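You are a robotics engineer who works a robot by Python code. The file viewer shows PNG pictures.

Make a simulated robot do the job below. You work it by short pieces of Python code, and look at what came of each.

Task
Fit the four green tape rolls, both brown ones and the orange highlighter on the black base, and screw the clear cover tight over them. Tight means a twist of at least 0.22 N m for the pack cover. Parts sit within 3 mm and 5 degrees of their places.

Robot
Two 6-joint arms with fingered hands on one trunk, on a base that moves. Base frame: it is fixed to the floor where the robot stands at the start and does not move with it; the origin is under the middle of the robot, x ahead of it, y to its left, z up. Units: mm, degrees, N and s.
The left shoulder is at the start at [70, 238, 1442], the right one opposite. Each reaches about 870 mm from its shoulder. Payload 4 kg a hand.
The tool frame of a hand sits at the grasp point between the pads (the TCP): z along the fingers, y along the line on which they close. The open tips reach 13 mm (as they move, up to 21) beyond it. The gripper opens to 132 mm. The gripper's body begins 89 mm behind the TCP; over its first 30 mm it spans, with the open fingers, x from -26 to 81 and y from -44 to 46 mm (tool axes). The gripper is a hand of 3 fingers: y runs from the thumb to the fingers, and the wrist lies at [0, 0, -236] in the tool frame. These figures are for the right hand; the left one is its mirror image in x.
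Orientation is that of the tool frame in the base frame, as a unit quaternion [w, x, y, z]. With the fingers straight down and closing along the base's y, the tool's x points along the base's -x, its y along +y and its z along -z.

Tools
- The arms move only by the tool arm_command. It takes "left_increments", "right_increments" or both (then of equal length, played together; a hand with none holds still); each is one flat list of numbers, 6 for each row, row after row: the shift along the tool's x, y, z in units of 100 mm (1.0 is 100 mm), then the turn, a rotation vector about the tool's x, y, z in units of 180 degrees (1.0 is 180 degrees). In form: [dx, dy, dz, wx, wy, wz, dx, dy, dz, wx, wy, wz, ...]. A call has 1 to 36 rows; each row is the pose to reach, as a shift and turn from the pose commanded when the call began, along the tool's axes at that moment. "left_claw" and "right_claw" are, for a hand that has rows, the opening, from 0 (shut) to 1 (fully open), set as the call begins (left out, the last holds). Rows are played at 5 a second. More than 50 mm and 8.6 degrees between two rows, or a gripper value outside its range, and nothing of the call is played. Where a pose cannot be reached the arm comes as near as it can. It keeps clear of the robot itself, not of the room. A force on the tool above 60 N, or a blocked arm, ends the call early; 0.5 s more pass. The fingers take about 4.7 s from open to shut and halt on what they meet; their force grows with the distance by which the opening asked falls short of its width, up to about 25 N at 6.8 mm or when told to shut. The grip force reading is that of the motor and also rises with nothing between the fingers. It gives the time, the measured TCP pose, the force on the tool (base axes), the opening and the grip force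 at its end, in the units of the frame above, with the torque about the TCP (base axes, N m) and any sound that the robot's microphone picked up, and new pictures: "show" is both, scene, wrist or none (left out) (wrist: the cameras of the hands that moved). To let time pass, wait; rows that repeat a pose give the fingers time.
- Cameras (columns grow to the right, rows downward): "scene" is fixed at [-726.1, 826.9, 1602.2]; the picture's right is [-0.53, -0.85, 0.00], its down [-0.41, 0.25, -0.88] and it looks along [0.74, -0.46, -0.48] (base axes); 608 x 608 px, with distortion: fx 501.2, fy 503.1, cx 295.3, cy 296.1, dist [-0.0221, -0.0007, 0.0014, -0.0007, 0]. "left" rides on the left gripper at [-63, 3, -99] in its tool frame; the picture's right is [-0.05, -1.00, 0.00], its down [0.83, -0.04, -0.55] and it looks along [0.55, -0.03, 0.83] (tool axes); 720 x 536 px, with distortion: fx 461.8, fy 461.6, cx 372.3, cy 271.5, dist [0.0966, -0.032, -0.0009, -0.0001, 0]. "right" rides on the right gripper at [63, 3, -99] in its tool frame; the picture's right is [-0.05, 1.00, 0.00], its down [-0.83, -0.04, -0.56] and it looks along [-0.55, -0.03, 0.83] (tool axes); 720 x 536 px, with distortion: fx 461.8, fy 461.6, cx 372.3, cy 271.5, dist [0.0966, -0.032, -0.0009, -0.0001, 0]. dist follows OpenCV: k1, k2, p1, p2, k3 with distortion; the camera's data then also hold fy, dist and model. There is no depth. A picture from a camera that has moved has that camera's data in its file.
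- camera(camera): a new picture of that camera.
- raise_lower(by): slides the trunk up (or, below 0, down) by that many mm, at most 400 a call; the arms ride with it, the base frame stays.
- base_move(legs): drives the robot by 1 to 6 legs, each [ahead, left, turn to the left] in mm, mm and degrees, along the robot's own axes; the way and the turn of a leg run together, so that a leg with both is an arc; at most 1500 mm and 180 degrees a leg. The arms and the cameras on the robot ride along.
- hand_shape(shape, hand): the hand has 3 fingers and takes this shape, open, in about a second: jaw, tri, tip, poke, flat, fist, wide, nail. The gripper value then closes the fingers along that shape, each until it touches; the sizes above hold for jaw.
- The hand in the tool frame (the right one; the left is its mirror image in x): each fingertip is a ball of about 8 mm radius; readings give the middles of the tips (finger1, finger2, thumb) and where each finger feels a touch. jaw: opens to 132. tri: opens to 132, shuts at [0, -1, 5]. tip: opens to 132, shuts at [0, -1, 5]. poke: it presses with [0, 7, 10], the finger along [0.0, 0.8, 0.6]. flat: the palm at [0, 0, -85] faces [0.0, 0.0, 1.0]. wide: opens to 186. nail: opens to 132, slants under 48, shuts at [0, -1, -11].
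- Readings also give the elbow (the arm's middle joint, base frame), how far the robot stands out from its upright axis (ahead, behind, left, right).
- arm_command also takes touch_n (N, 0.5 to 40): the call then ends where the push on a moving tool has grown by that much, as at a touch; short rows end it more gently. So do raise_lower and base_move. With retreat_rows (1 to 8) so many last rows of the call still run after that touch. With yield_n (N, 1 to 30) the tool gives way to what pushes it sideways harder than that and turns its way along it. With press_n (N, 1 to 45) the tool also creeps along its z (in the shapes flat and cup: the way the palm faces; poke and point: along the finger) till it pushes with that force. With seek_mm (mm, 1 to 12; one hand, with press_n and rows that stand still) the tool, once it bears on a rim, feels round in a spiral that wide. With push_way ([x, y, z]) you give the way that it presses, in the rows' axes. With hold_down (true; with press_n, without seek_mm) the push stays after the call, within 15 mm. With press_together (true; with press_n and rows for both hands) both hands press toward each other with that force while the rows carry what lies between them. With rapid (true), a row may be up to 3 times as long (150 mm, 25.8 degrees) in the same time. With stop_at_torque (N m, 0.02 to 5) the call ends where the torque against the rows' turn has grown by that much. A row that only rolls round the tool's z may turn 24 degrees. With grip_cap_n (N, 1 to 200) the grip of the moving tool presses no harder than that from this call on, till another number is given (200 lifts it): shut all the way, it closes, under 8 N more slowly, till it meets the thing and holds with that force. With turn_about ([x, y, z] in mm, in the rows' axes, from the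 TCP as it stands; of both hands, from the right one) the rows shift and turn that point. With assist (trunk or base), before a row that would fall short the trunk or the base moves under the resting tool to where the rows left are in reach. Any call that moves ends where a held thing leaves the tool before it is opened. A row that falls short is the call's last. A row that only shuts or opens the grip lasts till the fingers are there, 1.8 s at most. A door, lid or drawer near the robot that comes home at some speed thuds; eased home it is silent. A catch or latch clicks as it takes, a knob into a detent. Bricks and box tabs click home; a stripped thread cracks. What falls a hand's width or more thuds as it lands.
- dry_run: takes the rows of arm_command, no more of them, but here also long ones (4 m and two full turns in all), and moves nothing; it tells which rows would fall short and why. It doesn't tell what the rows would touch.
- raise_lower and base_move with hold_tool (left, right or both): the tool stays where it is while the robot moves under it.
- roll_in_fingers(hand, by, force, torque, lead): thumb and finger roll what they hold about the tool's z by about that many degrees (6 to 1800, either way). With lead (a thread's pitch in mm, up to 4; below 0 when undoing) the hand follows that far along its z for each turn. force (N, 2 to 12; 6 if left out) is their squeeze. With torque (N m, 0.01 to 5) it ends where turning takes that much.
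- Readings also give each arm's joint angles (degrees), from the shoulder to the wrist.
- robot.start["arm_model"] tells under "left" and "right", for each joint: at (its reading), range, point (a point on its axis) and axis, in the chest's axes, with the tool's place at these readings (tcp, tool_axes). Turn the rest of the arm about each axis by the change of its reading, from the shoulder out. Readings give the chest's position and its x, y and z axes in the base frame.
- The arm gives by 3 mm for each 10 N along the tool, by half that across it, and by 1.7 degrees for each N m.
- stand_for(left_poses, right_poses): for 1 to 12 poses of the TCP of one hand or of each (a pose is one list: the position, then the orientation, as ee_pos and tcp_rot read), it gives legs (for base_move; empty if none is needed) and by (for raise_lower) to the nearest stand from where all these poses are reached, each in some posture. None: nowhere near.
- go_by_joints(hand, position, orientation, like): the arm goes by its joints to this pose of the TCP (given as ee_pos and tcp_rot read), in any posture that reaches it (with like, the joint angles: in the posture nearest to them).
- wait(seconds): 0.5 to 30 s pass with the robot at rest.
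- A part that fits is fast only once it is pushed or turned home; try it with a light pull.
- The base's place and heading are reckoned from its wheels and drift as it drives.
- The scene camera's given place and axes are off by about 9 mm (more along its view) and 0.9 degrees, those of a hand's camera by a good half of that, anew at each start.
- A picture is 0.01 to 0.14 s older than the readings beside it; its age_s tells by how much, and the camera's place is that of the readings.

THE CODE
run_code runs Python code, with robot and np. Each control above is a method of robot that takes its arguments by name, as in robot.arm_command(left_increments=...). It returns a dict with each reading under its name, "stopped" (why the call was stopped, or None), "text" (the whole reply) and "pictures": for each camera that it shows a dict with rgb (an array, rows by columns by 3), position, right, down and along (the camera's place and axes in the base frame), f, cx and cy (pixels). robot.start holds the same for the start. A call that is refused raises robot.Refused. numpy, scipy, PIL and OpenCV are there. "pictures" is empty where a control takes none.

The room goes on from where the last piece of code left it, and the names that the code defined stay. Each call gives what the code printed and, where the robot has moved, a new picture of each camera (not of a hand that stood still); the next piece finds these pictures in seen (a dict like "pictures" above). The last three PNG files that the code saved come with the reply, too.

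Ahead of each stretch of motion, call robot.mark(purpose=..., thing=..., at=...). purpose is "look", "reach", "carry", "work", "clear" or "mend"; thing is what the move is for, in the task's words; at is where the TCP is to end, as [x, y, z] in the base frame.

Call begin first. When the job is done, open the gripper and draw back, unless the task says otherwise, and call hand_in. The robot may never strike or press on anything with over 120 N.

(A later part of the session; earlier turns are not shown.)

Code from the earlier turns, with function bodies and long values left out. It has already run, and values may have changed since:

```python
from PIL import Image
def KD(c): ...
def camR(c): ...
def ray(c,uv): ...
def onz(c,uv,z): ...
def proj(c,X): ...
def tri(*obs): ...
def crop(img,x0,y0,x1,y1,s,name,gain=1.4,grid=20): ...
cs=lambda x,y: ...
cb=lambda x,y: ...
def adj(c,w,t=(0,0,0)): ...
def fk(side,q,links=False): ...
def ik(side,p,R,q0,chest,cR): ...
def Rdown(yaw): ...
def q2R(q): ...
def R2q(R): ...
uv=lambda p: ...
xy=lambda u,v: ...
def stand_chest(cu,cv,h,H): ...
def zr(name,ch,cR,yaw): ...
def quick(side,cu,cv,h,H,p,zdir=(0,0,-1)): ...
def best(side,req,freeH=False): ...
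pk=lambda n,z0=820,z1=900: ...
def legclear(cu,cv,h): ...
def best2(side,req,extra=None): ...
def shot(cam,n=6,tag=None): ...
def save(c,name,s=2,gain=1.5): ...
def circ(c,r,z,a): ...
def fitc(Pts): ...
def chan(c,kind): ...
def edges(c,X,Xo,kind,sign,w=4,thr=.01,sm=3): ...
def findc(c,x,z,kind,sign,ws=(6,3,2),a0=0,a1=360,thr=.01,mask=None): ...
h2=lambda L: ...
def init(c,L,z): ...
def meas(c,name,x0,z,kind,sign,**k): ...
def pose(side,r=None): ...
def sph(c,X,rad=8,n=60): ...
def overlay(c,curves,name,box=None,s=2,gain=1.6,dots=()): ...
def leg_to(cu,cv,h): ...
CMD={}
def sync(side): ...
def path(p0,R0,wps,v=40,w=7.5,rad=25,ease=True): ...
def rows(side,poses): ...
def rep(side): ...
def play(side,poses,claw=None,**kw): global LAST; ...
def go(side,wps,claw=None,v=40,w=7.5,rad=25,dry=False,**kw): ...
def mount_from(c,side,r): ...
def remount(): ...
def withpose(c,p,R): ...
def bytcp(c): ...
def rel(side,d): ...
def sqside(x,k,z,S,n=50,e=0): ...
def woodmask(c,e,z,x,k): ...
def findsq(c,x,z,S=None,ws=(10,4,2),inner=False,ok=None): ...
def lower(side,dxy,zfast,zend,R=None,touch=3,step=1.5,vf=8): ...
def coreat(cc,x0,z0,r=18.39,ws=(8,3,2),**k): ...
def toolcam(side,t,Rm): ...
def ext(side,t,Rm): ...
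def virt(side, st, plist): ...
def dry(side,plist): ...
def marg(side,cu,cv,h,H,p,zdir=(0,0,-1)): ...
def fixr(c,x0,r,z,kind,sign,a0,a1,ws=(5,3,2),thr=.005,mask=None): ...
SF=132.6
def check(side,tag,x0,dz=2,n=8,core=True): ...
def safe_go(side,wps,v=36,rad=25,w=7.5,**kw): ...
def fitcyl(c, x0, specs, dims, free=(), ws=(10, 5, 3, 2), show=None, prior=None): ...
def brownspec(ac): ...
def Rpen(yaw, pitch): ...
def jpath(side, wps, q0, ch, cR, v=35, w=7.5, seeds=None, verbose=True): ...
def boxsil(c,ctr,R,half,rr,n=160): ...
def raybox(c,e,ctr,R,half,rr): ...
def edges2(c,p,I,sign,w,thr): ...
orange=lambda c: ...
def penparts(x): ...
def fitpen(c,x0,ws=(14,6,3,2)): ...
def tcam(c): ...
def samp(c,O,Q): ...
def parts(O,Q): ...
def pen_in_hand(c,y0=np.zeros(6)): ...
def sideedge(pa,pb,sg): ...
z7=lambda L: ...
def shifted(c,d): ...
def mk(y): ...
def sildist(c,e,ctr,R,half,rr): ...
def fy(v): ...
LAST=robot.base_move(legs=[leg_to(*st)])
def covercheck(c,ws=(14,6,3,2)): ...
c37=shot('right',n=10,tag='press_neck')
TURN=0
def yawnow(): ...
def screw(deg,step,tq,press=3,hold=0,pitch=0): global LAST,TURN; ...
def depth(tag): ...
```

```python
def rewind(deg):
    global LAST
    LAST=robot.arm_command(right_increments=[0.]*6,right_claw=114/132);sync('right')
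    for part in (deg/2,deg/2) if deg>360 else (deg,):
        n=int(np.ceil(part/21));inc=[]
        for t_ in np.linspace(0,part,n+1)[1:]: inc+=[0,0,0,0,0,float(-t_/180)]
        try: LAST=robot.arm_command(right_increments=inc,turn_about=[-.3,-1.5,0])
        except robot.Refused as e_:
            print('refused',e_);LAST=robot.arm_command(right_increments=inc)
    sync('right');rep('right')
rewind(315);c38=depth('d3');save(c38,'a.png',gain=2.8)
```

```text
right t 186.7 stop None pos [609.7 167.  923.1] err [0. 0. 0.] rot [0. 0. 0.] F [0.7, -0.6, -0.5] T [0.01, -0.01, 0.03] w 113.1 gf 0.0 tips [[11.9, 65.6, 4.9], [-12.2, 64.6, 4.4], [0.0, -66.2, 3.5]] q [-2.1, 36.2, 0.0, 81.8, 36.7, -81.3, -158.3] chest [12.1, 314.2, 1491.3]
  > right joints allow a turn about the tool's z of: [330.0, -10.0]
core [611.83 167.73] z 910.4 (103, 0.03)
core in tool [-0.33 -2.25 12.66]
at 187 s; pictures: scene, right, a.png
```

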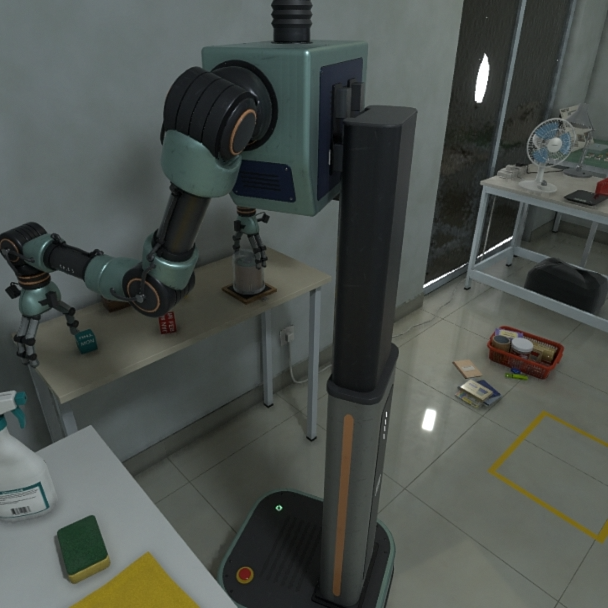

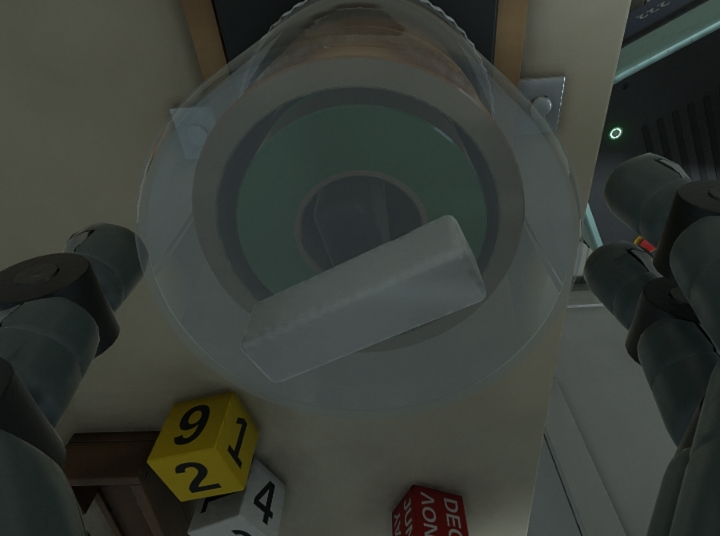

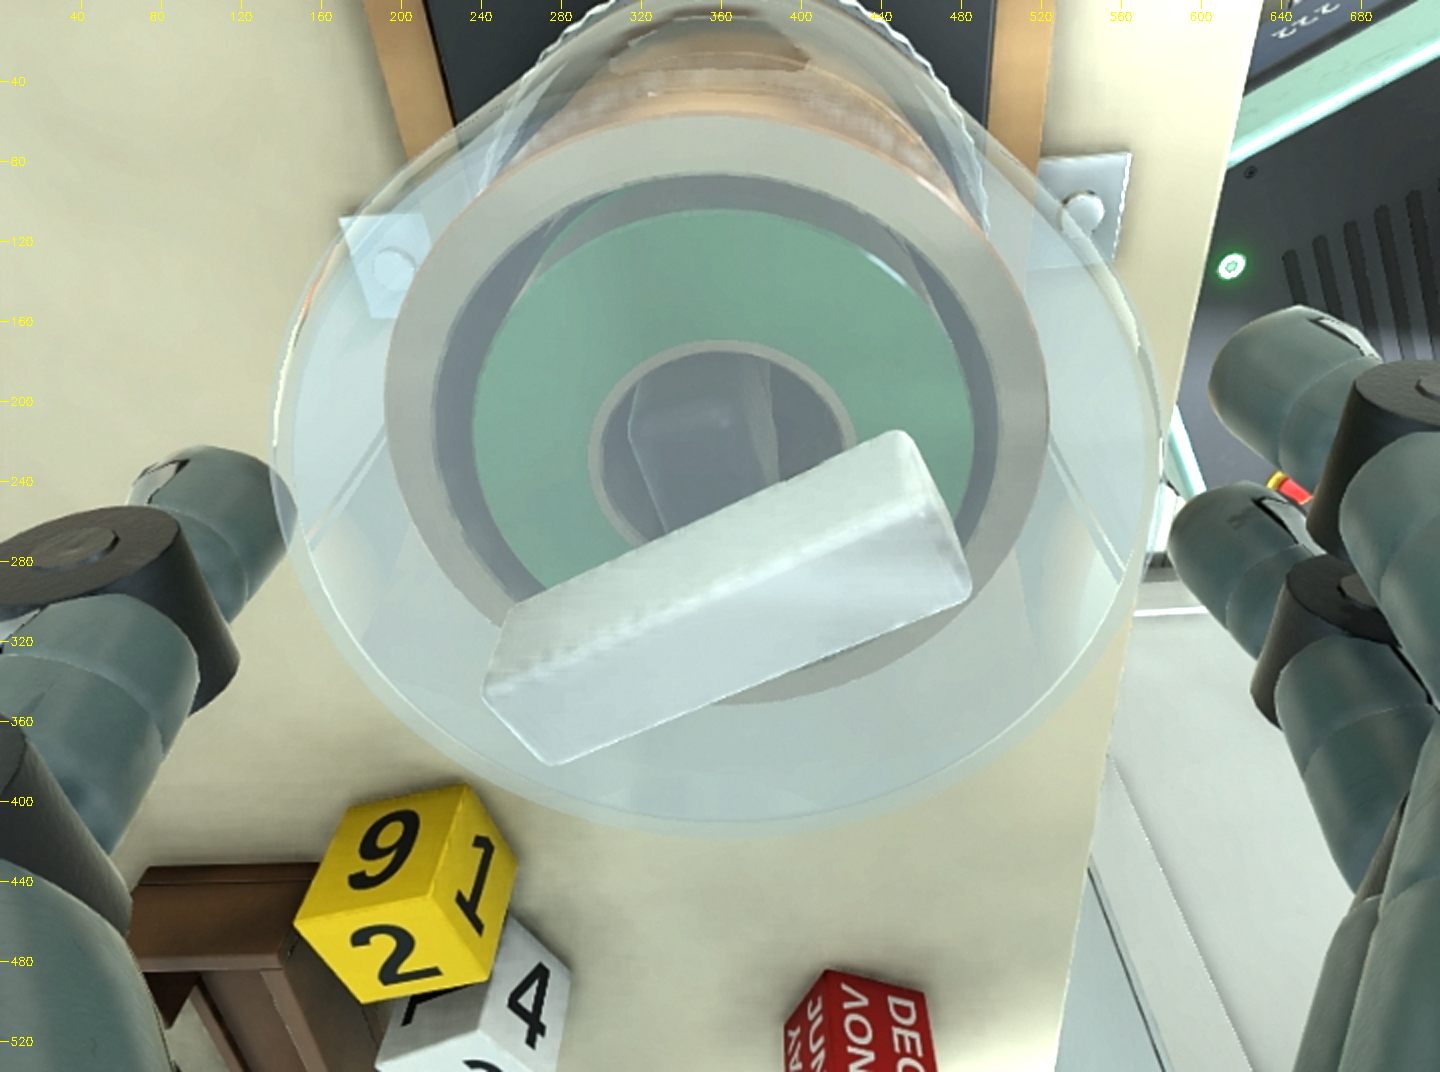

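```python
LAST=robot.arm_command(right_increments=[0,-.007,0,0,0,0]*6,right_claw=0,grip_cap_n=12);sync('right');rep('right')
assert 90<LAST['right_grip_width']<100 and LAST['right_finger_force']>9
screw(175,5,.1);depth('d4');
```

```text
right t 189.0 stop None pos [609.8 168.3 923.3] err [0. 0. 0.] rot [0. 0. 0.] F [0.1, 1.0, -0.1] T [0.02, -0.05, -0.04] w 95.7 gf 11.9 tips [[11.3, 53.7, 5.0], [-11.9, 54.8, 6.2], [-0.3, -60.9, 3.9]] q [-1.9, 36.1, 0.0, 81.8, 36.6, -81.3, -158.0] chest [12.3, 314.1, 1491.3]
  > left_mean force: [0.09, 0.12, -0.01]
  > right_mean force: [-0.06, -0.13, 0.12]
  > right_touch: [[10.7, 48.7, 5.1], [-9.8, 48.5, 6.1], [0.6, -53.8, 0.7]]
  > right joints allow a turn about the tool's z of: [330.0, -10.0]
right t 196.4 stop None pos [611.7 169.4 919.6] err [0. 0. 0.] rot [0. 0. 0.] F [0.6, 0.1, 1.8] T [-0.01, -0.04, 0.08] w 95.6 gf 12.0 tips [[11.3, 53.7, 5.0], [-11.9, 54.8, 6.2], [-0.3, -60.9, 3.9]] q [-1.0, 35.5, 0.0, 80.5, 36.0, -81.3, 16.3] chest [12.4, 314.3, 1491.3]
  > right_touch: [[10.2, 49.2, 4.8], [-10.2, 49.9, 5.6], [0.1, -53.7, 1.6]]
  > right joints allow a turn about the tool's z of: [150.0, -180.0]
turned in all 497.0
core [609.98 169.64] z 908.7 (101, 0.03)
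core in tool [ 0.63 -1.6  10.94]
at 196 s; pictures: scene, right
```

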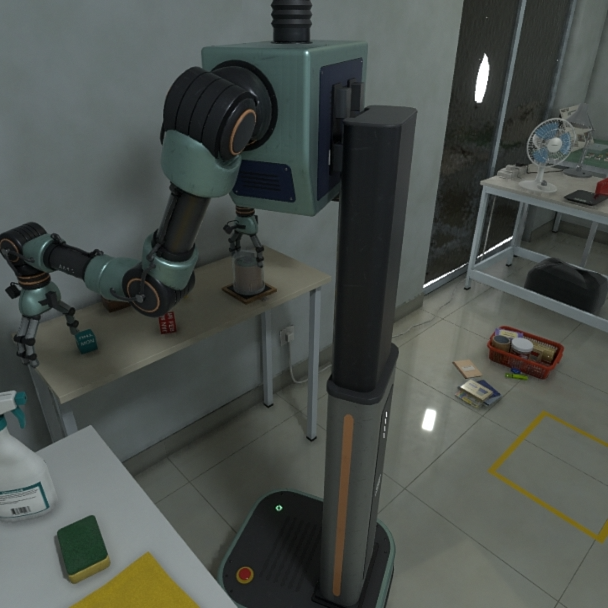

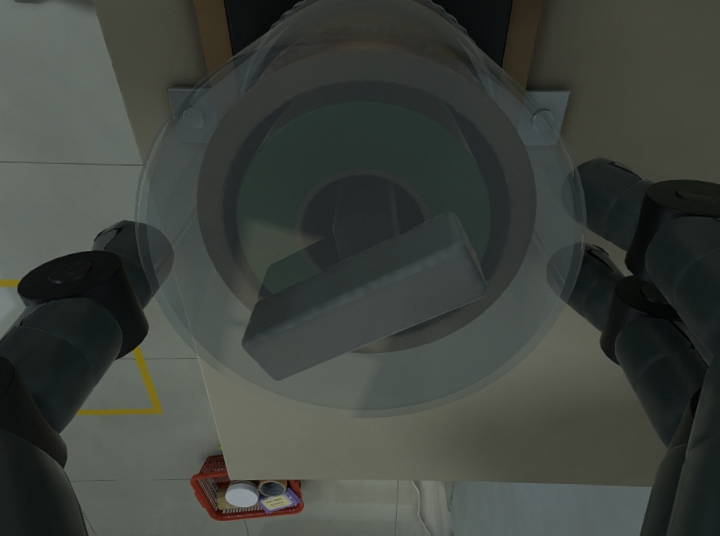

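```python
screw(144,4,.1);depth('d5');
```

```text
right t 198.4 stop stopped in row 8 (right hand): the torque grew by the amount asked; the commanded pose is now the measured one pos [613.2 167.7 919.5] err [0. 0. 0.] rot [0. 0. 0.] F [0.4, 1.4, 1.1] T [-0.01, -0.03, -0.14] w 95.3 gf 11.9 tips [[11.3, 53.7, 5.0], [-11.8, 53.8, 6.1], [0.2, -61.3, 3.5]] q [-1.0, 35.6, 0.0, 80.5, 36.0, -81.1, 40.4] chest [12.2, 314.6, 1491.3]
  > right_touch: [[11.0, 48.2, 5.5], [-9.6, 49.2, 5.9], [-0.1, -54.0, 1.1]]
  > right joints allow a turn about the tool's z of: [130.0, -210.0]
  > stopped in row 8 (right hand): the torque grew by the amount asked; the commanded pose is now the measured one
turned in all 521.1
core [611.21 168.81] z 909.0 (101, 0.03)
core in tool [ 0.75 -2.15 10.47]
at 198 s; pictures: scene, right
```

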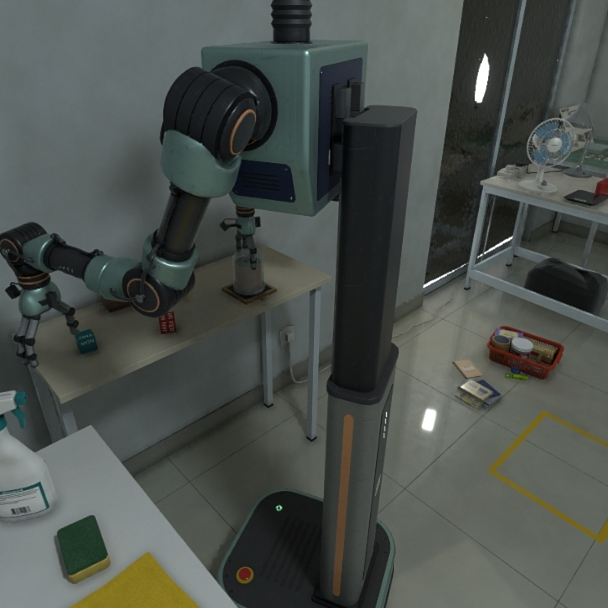

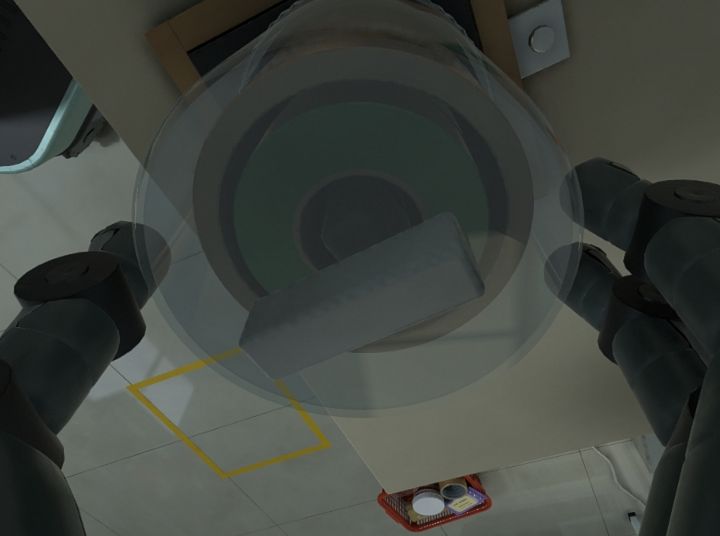

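```python
for i in range(5):
    screw(6,1.5,.5 if i==0 else .25,press=3,hold=1)
    if LAST['right_ft_torque'][2]>=.31 or LAST['stopped']: break
print(LAST['text'])
c39=depth('d6')
```

```text
right t 200.4 stop None pos [613.2 167.6 919.2] err [0. 0. 0.] rot [0. 0. 0.] F [0.3, 1.0, 3.0] T [0.0, -0.05, 0.22] w 95.2 gf 11.9 tips [[11.3, 53.7, 5.0], [-11.8, 53.8, 6.1], [0.2, -61.3, 3.5]] q [-1.0, 35.5, 0.0, 80.3, 35.8, -81.1, 45.6] chest [12.5, 315.9, 1492.8]
  > right_touch: [[10.5, 47.8, 4.8], [-9.7, 49.1, 5.6], [0.0, -53.9, -0.3]]
  > right joints allow a turn about the tool's z of: [120.0, -210.0]
turned in all 526.5
right t 201.6 stop None pos [613.2 167.4 919.1] err [0. 0. 0.] rot [0. 0. 0.] F [0.2, 0.6, 3.6] T [-0.02, -0.01, 0.32] w 95.2 gf 12.0 tips [[11.3, 53.7, 5.0], [-11.8, 53.8, 6.1], [0.2, -61.3, 3.5]] q [-0.9, 35.5, 0.0, 80.3, 35.8, -81.1, 51.3] chest [12.4, 315.8, 1492.8]
  > right_touch: [[11.3, 48.0, 5.5], [-9.4, 48.5, 5.6], [0.0, -54.7, 0.4]]
  > right joints allow a turn about the tool's z of: [120.0, -220.0]
turned in all 532.3
clock: 201.6
left_ee_pos: [314.9, 794.2, 986.5]
left_tcp_rot: [-0.002, -0.309, 0.951, 0.0]
left_ft_force: [0.6, 0.3, 0.1]
left_ft_torque: [0.03, -0.03, 0.05]
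left_grip_width: 107.7
left_finger_force: 0.0
left_shape: jaw
left_fingertips: [[-11.8, 62.4, 6.0], [12.0, 60.9, 5.8], [-0.2, -64.2, 4.3]]
left_joint angles: [20.7, -3.9, 0.0, 78.3, -3.7, -99.1, 90.8]
left_elbow: [53.5, 612.6, 1201.5]
right_ee_pos: [613.2, 167.4, 919.1]
right_tcp_rot: [0.002, 0.824, 0.566, -0.002]
right_ft_force: [0.2, 0.6, 3.6]
right_ft_torque: [-0.02, -0.01, 0.32]
right_grip_width: 95.2
right_finger_force: 12.0
right_shape: jaw
right_fingertips: [[11.3, 53.7, 5.0], [-11.8, 53.8, 6.1], [0.2, -61.3, 3.5]]
right_touch: [[11.3, 48.0, 5.5], [-9.4, 48.5, 5.6], [0.0, -54.7, 0.4]]
right_joint angles: [-0.9, 35.5, 0.0, 80.3, 35.8, -81.1, 51.3]
right_elbow: [334.7, 28.1, 1231.5]
right joints allow a turn about the tool's z of: [120.0, -220.0]
trunk travel left (down, up): [-937.0, 3.0]
robot x, y, heading: [11.6, 311.8, 36.2]
stands out: [617.0, 255.0, 295.0, 546.0]
chest position: [12.4, 315.8, 1492.8]
chest axes: [[0.8088, 0.5881, -0.0021], [-0.5881, 0.8088, 0.0005], [0.002, 0.0008, 1.0]]
core [611.4  168.89] z 909.0 (100, 0.03)
core in tool [ 0.8  -2.22 10.05]
at 202 s; pictures: scene, right
```

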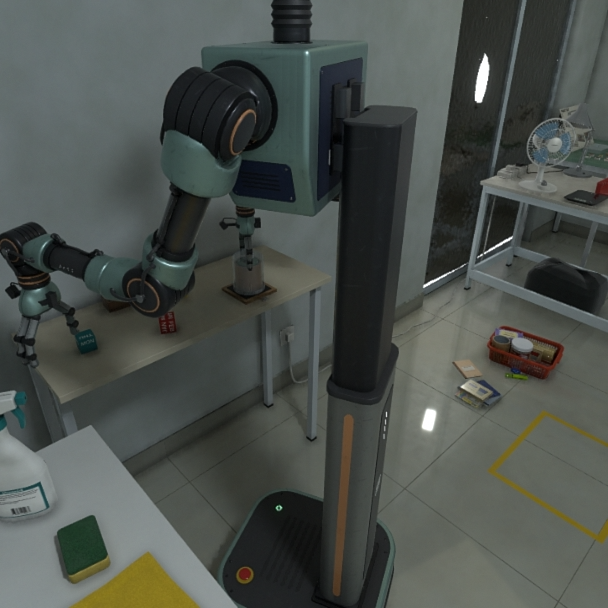

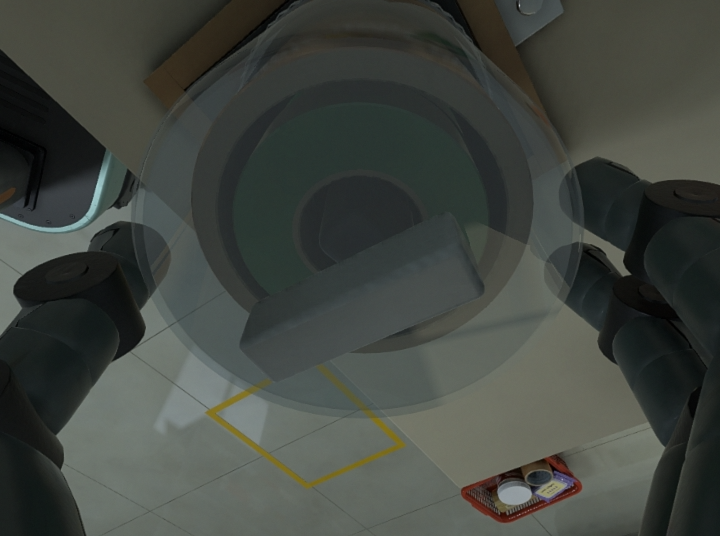

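```python
screw(3,1,.2,press=3,hold=1)
TQ=LAST['right_ft_torque'][2];assert TQ>.28
robot.mark(purpose='clear',thing='clear cover',at=[613,168,1010])
LAST=robot.arm_command(right_increments=[0.]*6,right_claw=124/132);sync('right');rep('right')
c40=depth('released')
safe_go('right',[(rel('right',(0,0,75)),CMD['right'][1])],v=25)
c41=shot('right',n=16,tag='final');cc=bytcp(c41);ac=yawnow()+180
k=coreat(cc,(611,169),910,ws=(8,4,2),a0=ac-115,a1=ac+115)
f,zf,_,_=findsq(cc,(k[0],k[1],10.9,SF),k[2]-100.5,S=SF,ws=(6,3,2))
meas(cc,'bi',(*k[:2],37.4),k[2],'R',1,ws=(4,2),a0=ac-130,a1=ac+130,thr=.003)
save(c41,'a.png',gain=2.6)
s_h=shot('scene',n=16,tag='sc_end');crop(s_h['rgb'],50,200,340,380,5,'b.png',1.7)
```

```text
right t 202.6 stop None pos [613.3 167.4 919.1] err [0. 0. 0.] rot [0. 0. 0.] F [1.5, 0.5, 3.9] T [-0.02, -0.03, 0.38] w 95.2 gf 12.2 tips [[11.3, 53.7, 5.0], [-11.8, 53.8, 6.1], [0.2, -61.3, 3.5]] q [-0.9, 35.5, 0.0, 80.2, 35.8, -81.2, 54.3] chest [12.4, 315.8, 1492.8]
  > right_touch: [[11.9, 47.3, 5.2], [-10.2, 47.8, 6.2], [-0.3, -54.0, -0.2]]
  > right joints allow a turn about the tool's z of: [110.0, -220.0]
turned in all 535.1
right t 204.0 stop None pos [612.7 166.9 919.7] err [0. 0. 0.] rot [0. 0. 0.] F [-0.1, 0.6, 0.0] T [0.0, 0.01, 0.03] w 122.2 gf 0.1 tips [[11.9, 69.6, 5.5], [-12.6, 69.1, 5.1], [0.6, -72.0, 4.5]] q [-0.8, 35.4, 0.0, 80.1, 35.7, -81.1, 54.9] chest [12.9, 315.5, 1492.8]
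  > left_mean force: [0.19, 0.11, -0.05]
  > right_mean force: [0.26, 0.11, 1.15]
  > right joints allow a turn about the tool's z of: [110.0, -220.0]
core [611.08 168.77] z 910.6 (100, 0.03)
core in tool [ 1.03 -2.24  9.08]
right t 205.3 stop None pos [613.5 166.7 994.2] err [ 0.8 -0.2 -0.5] rot [-0.1  -0.06  0.  ] F [0.2, 0.7, 0.4] T [0.0, 0.01, 0.02] w 122.1 gf 0.0 tips [[11.9, 69.6, 5.5], [-12.6, 69.1, 5.1], [0.6, -72.0, 4.5]] q [-3.9, 44.8, 0.0, 93.2, 44.5, -88.5, 63.0] chest [12.9, 315.4, 1492.8]
  > right joints allow a turn about the tool's z of: [110.0, -230.0]
core [612.05 169.62] z 910.0 (91, 0.03)
frame [612.15 169.62  10.97 132.6 ] z 810.1 [21 16  6  5] 0.1
bi 909.9946568537969 [612.64 170.14  37.83] (117, 0.11)
at 205 s; pictures: scene, right, a.png, b.png
```

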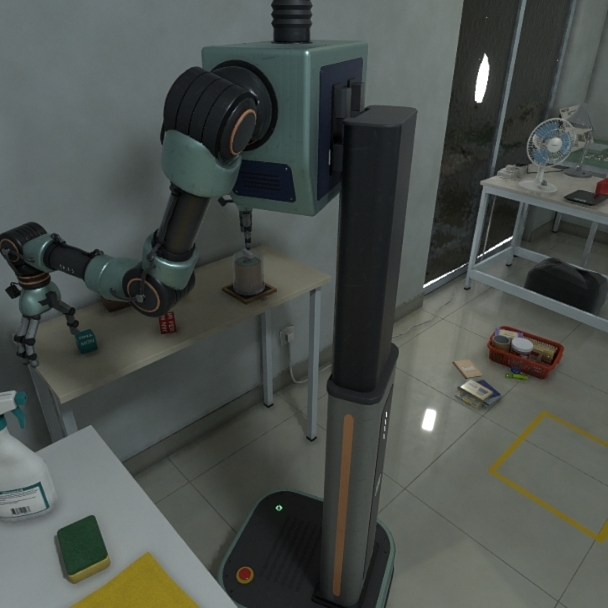

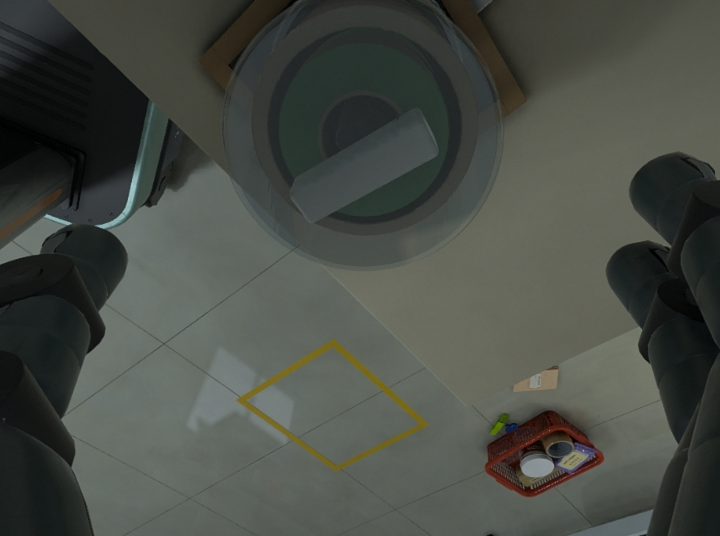

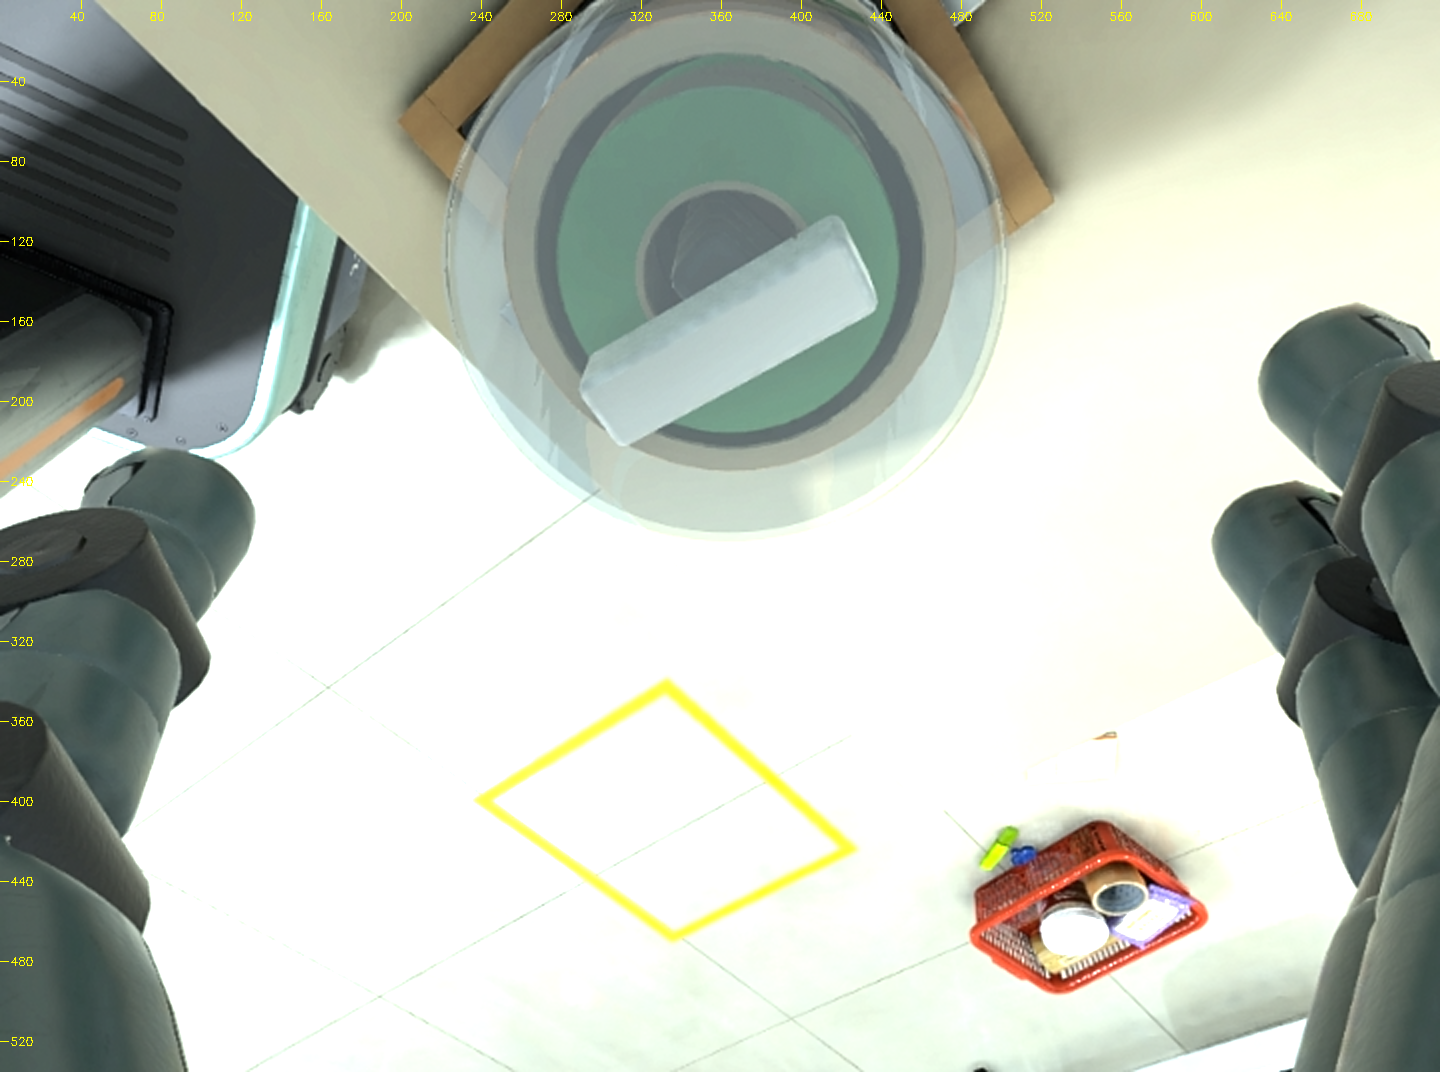

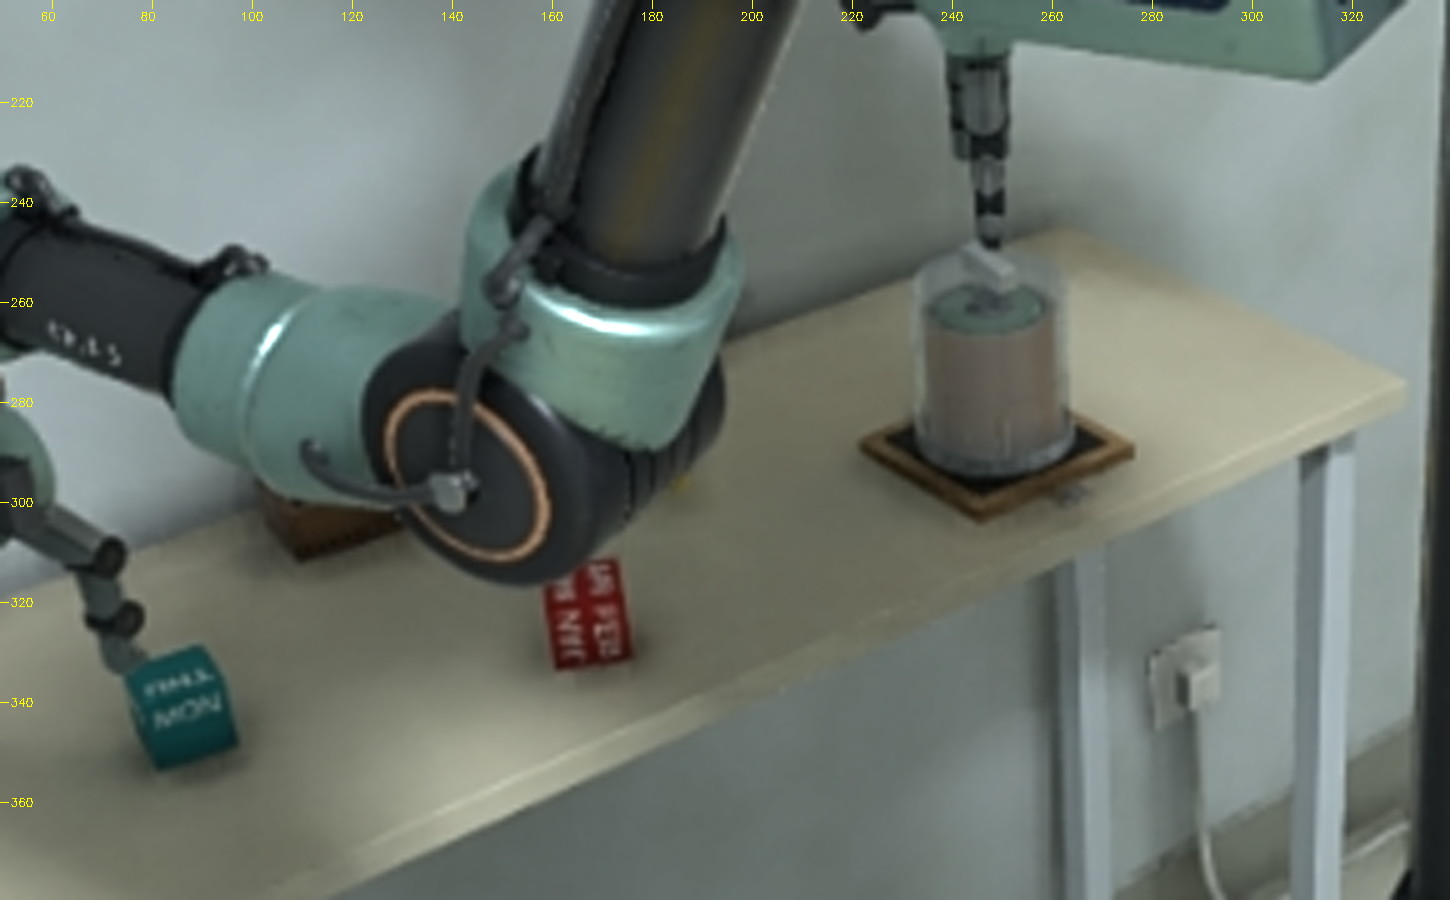

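```python
robot.mark(purpose='clear',thing='clear cover',at=[575,150,1050])
safe_go('right',[((575,150,1050),CMD['right'][1])],v=30)
y=fy([1.96,-1.56,22.44]);o=[]
for c in (c38,c40):
    cc=bytcp(c);p,R=pose('right',c['last']);ac=np.degrees(np.arctan2(R[1,0],R[0,0]));k=coreat(cc,(611,168.5),910.5,ws=(8,4,2),a0=ac-115,a1=ac+115)
    s=shifted(cc,k);sub=s['rgb'][185:225,320:400];s['rgb']=(s['rgb']-sub.mean((0,1)))*9+110
    o.append(overlay(s,[boxsil(s,*mk(y),n=90)],'a.png',(285,160,435,290),5,1))
Image.fromarray(np.hstack(o)).save('a.png')
```

```text
right t 206.8 stop None pos [ 574.6  151.  1049.6] err [-0.4  1.  -0.4] rot [-0.1  -0.06  0.  ] F [0.1, 0.1, 0.2] T [0.01, -0.02, 0.01] w 122.1 gf 0.1 tips [[11.9, 69.6, 5.5], [-12.6, 69.1, 5.1], [0.6, -72.0, 4.5]] q [-17.9, 64.9, 0.0, 108.6, 60.7, -80.8, 77.8] chest [12.3, 314.6, 1491.6]
  > right joints allow a turn about the tool's z of: [90.0, -250.0]
core [611.83 167.73] z 910.4 (103, 0.03)
core [611.08 168.77] z 910.6 (100, 0.03)
at 207 s; pictures: scene, right, a.png
```

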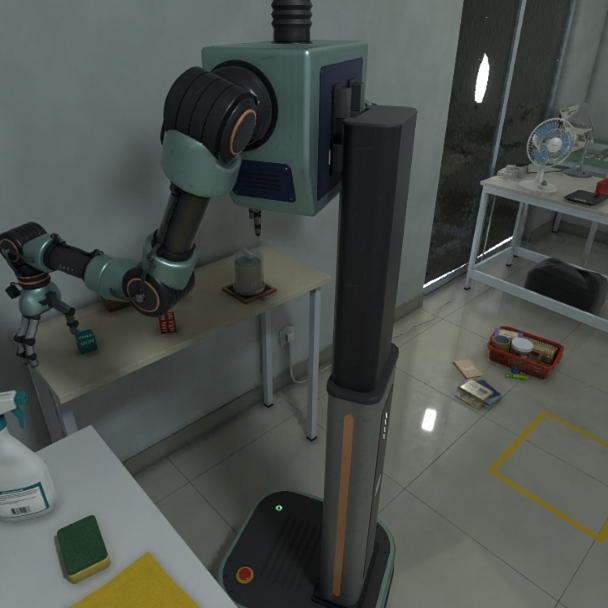

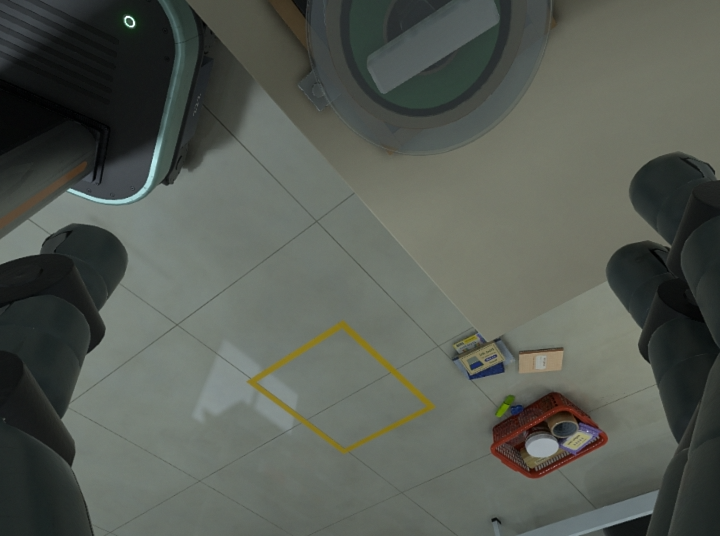

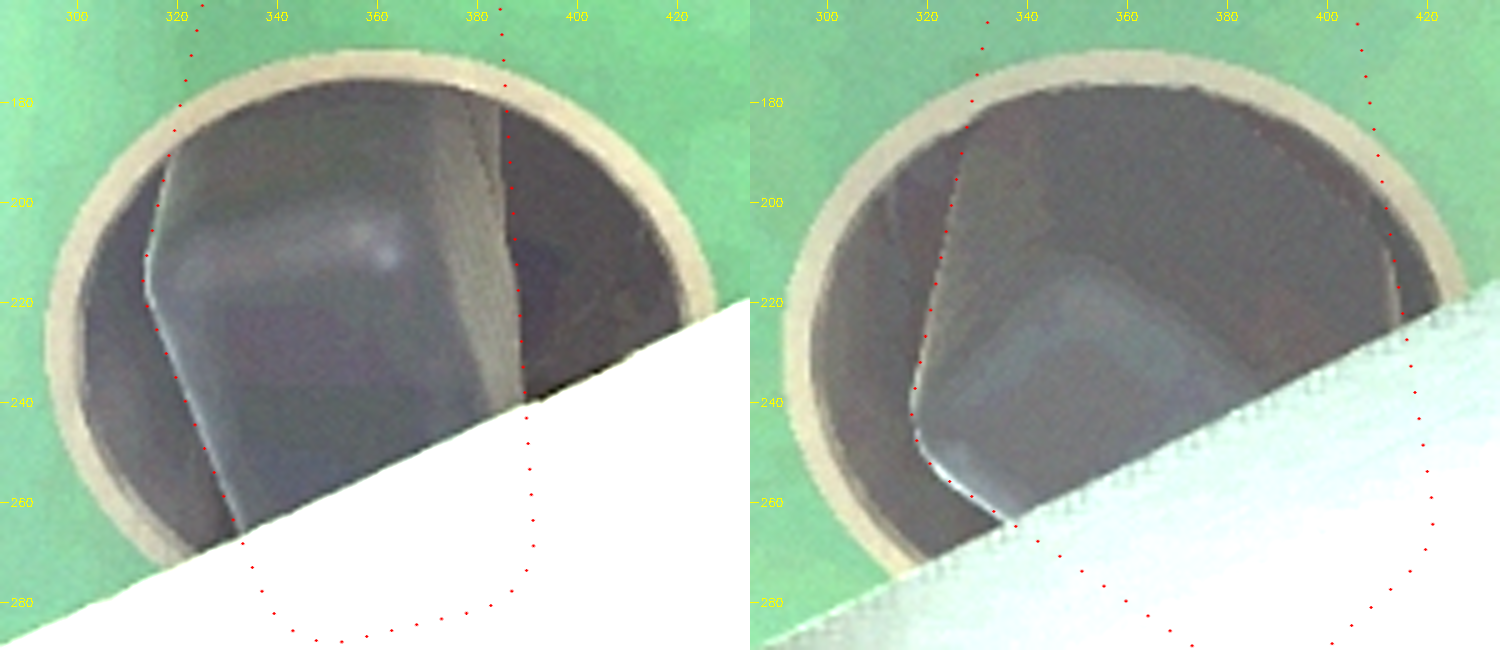

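Request:
hand_in()

```text
Handed in.
```

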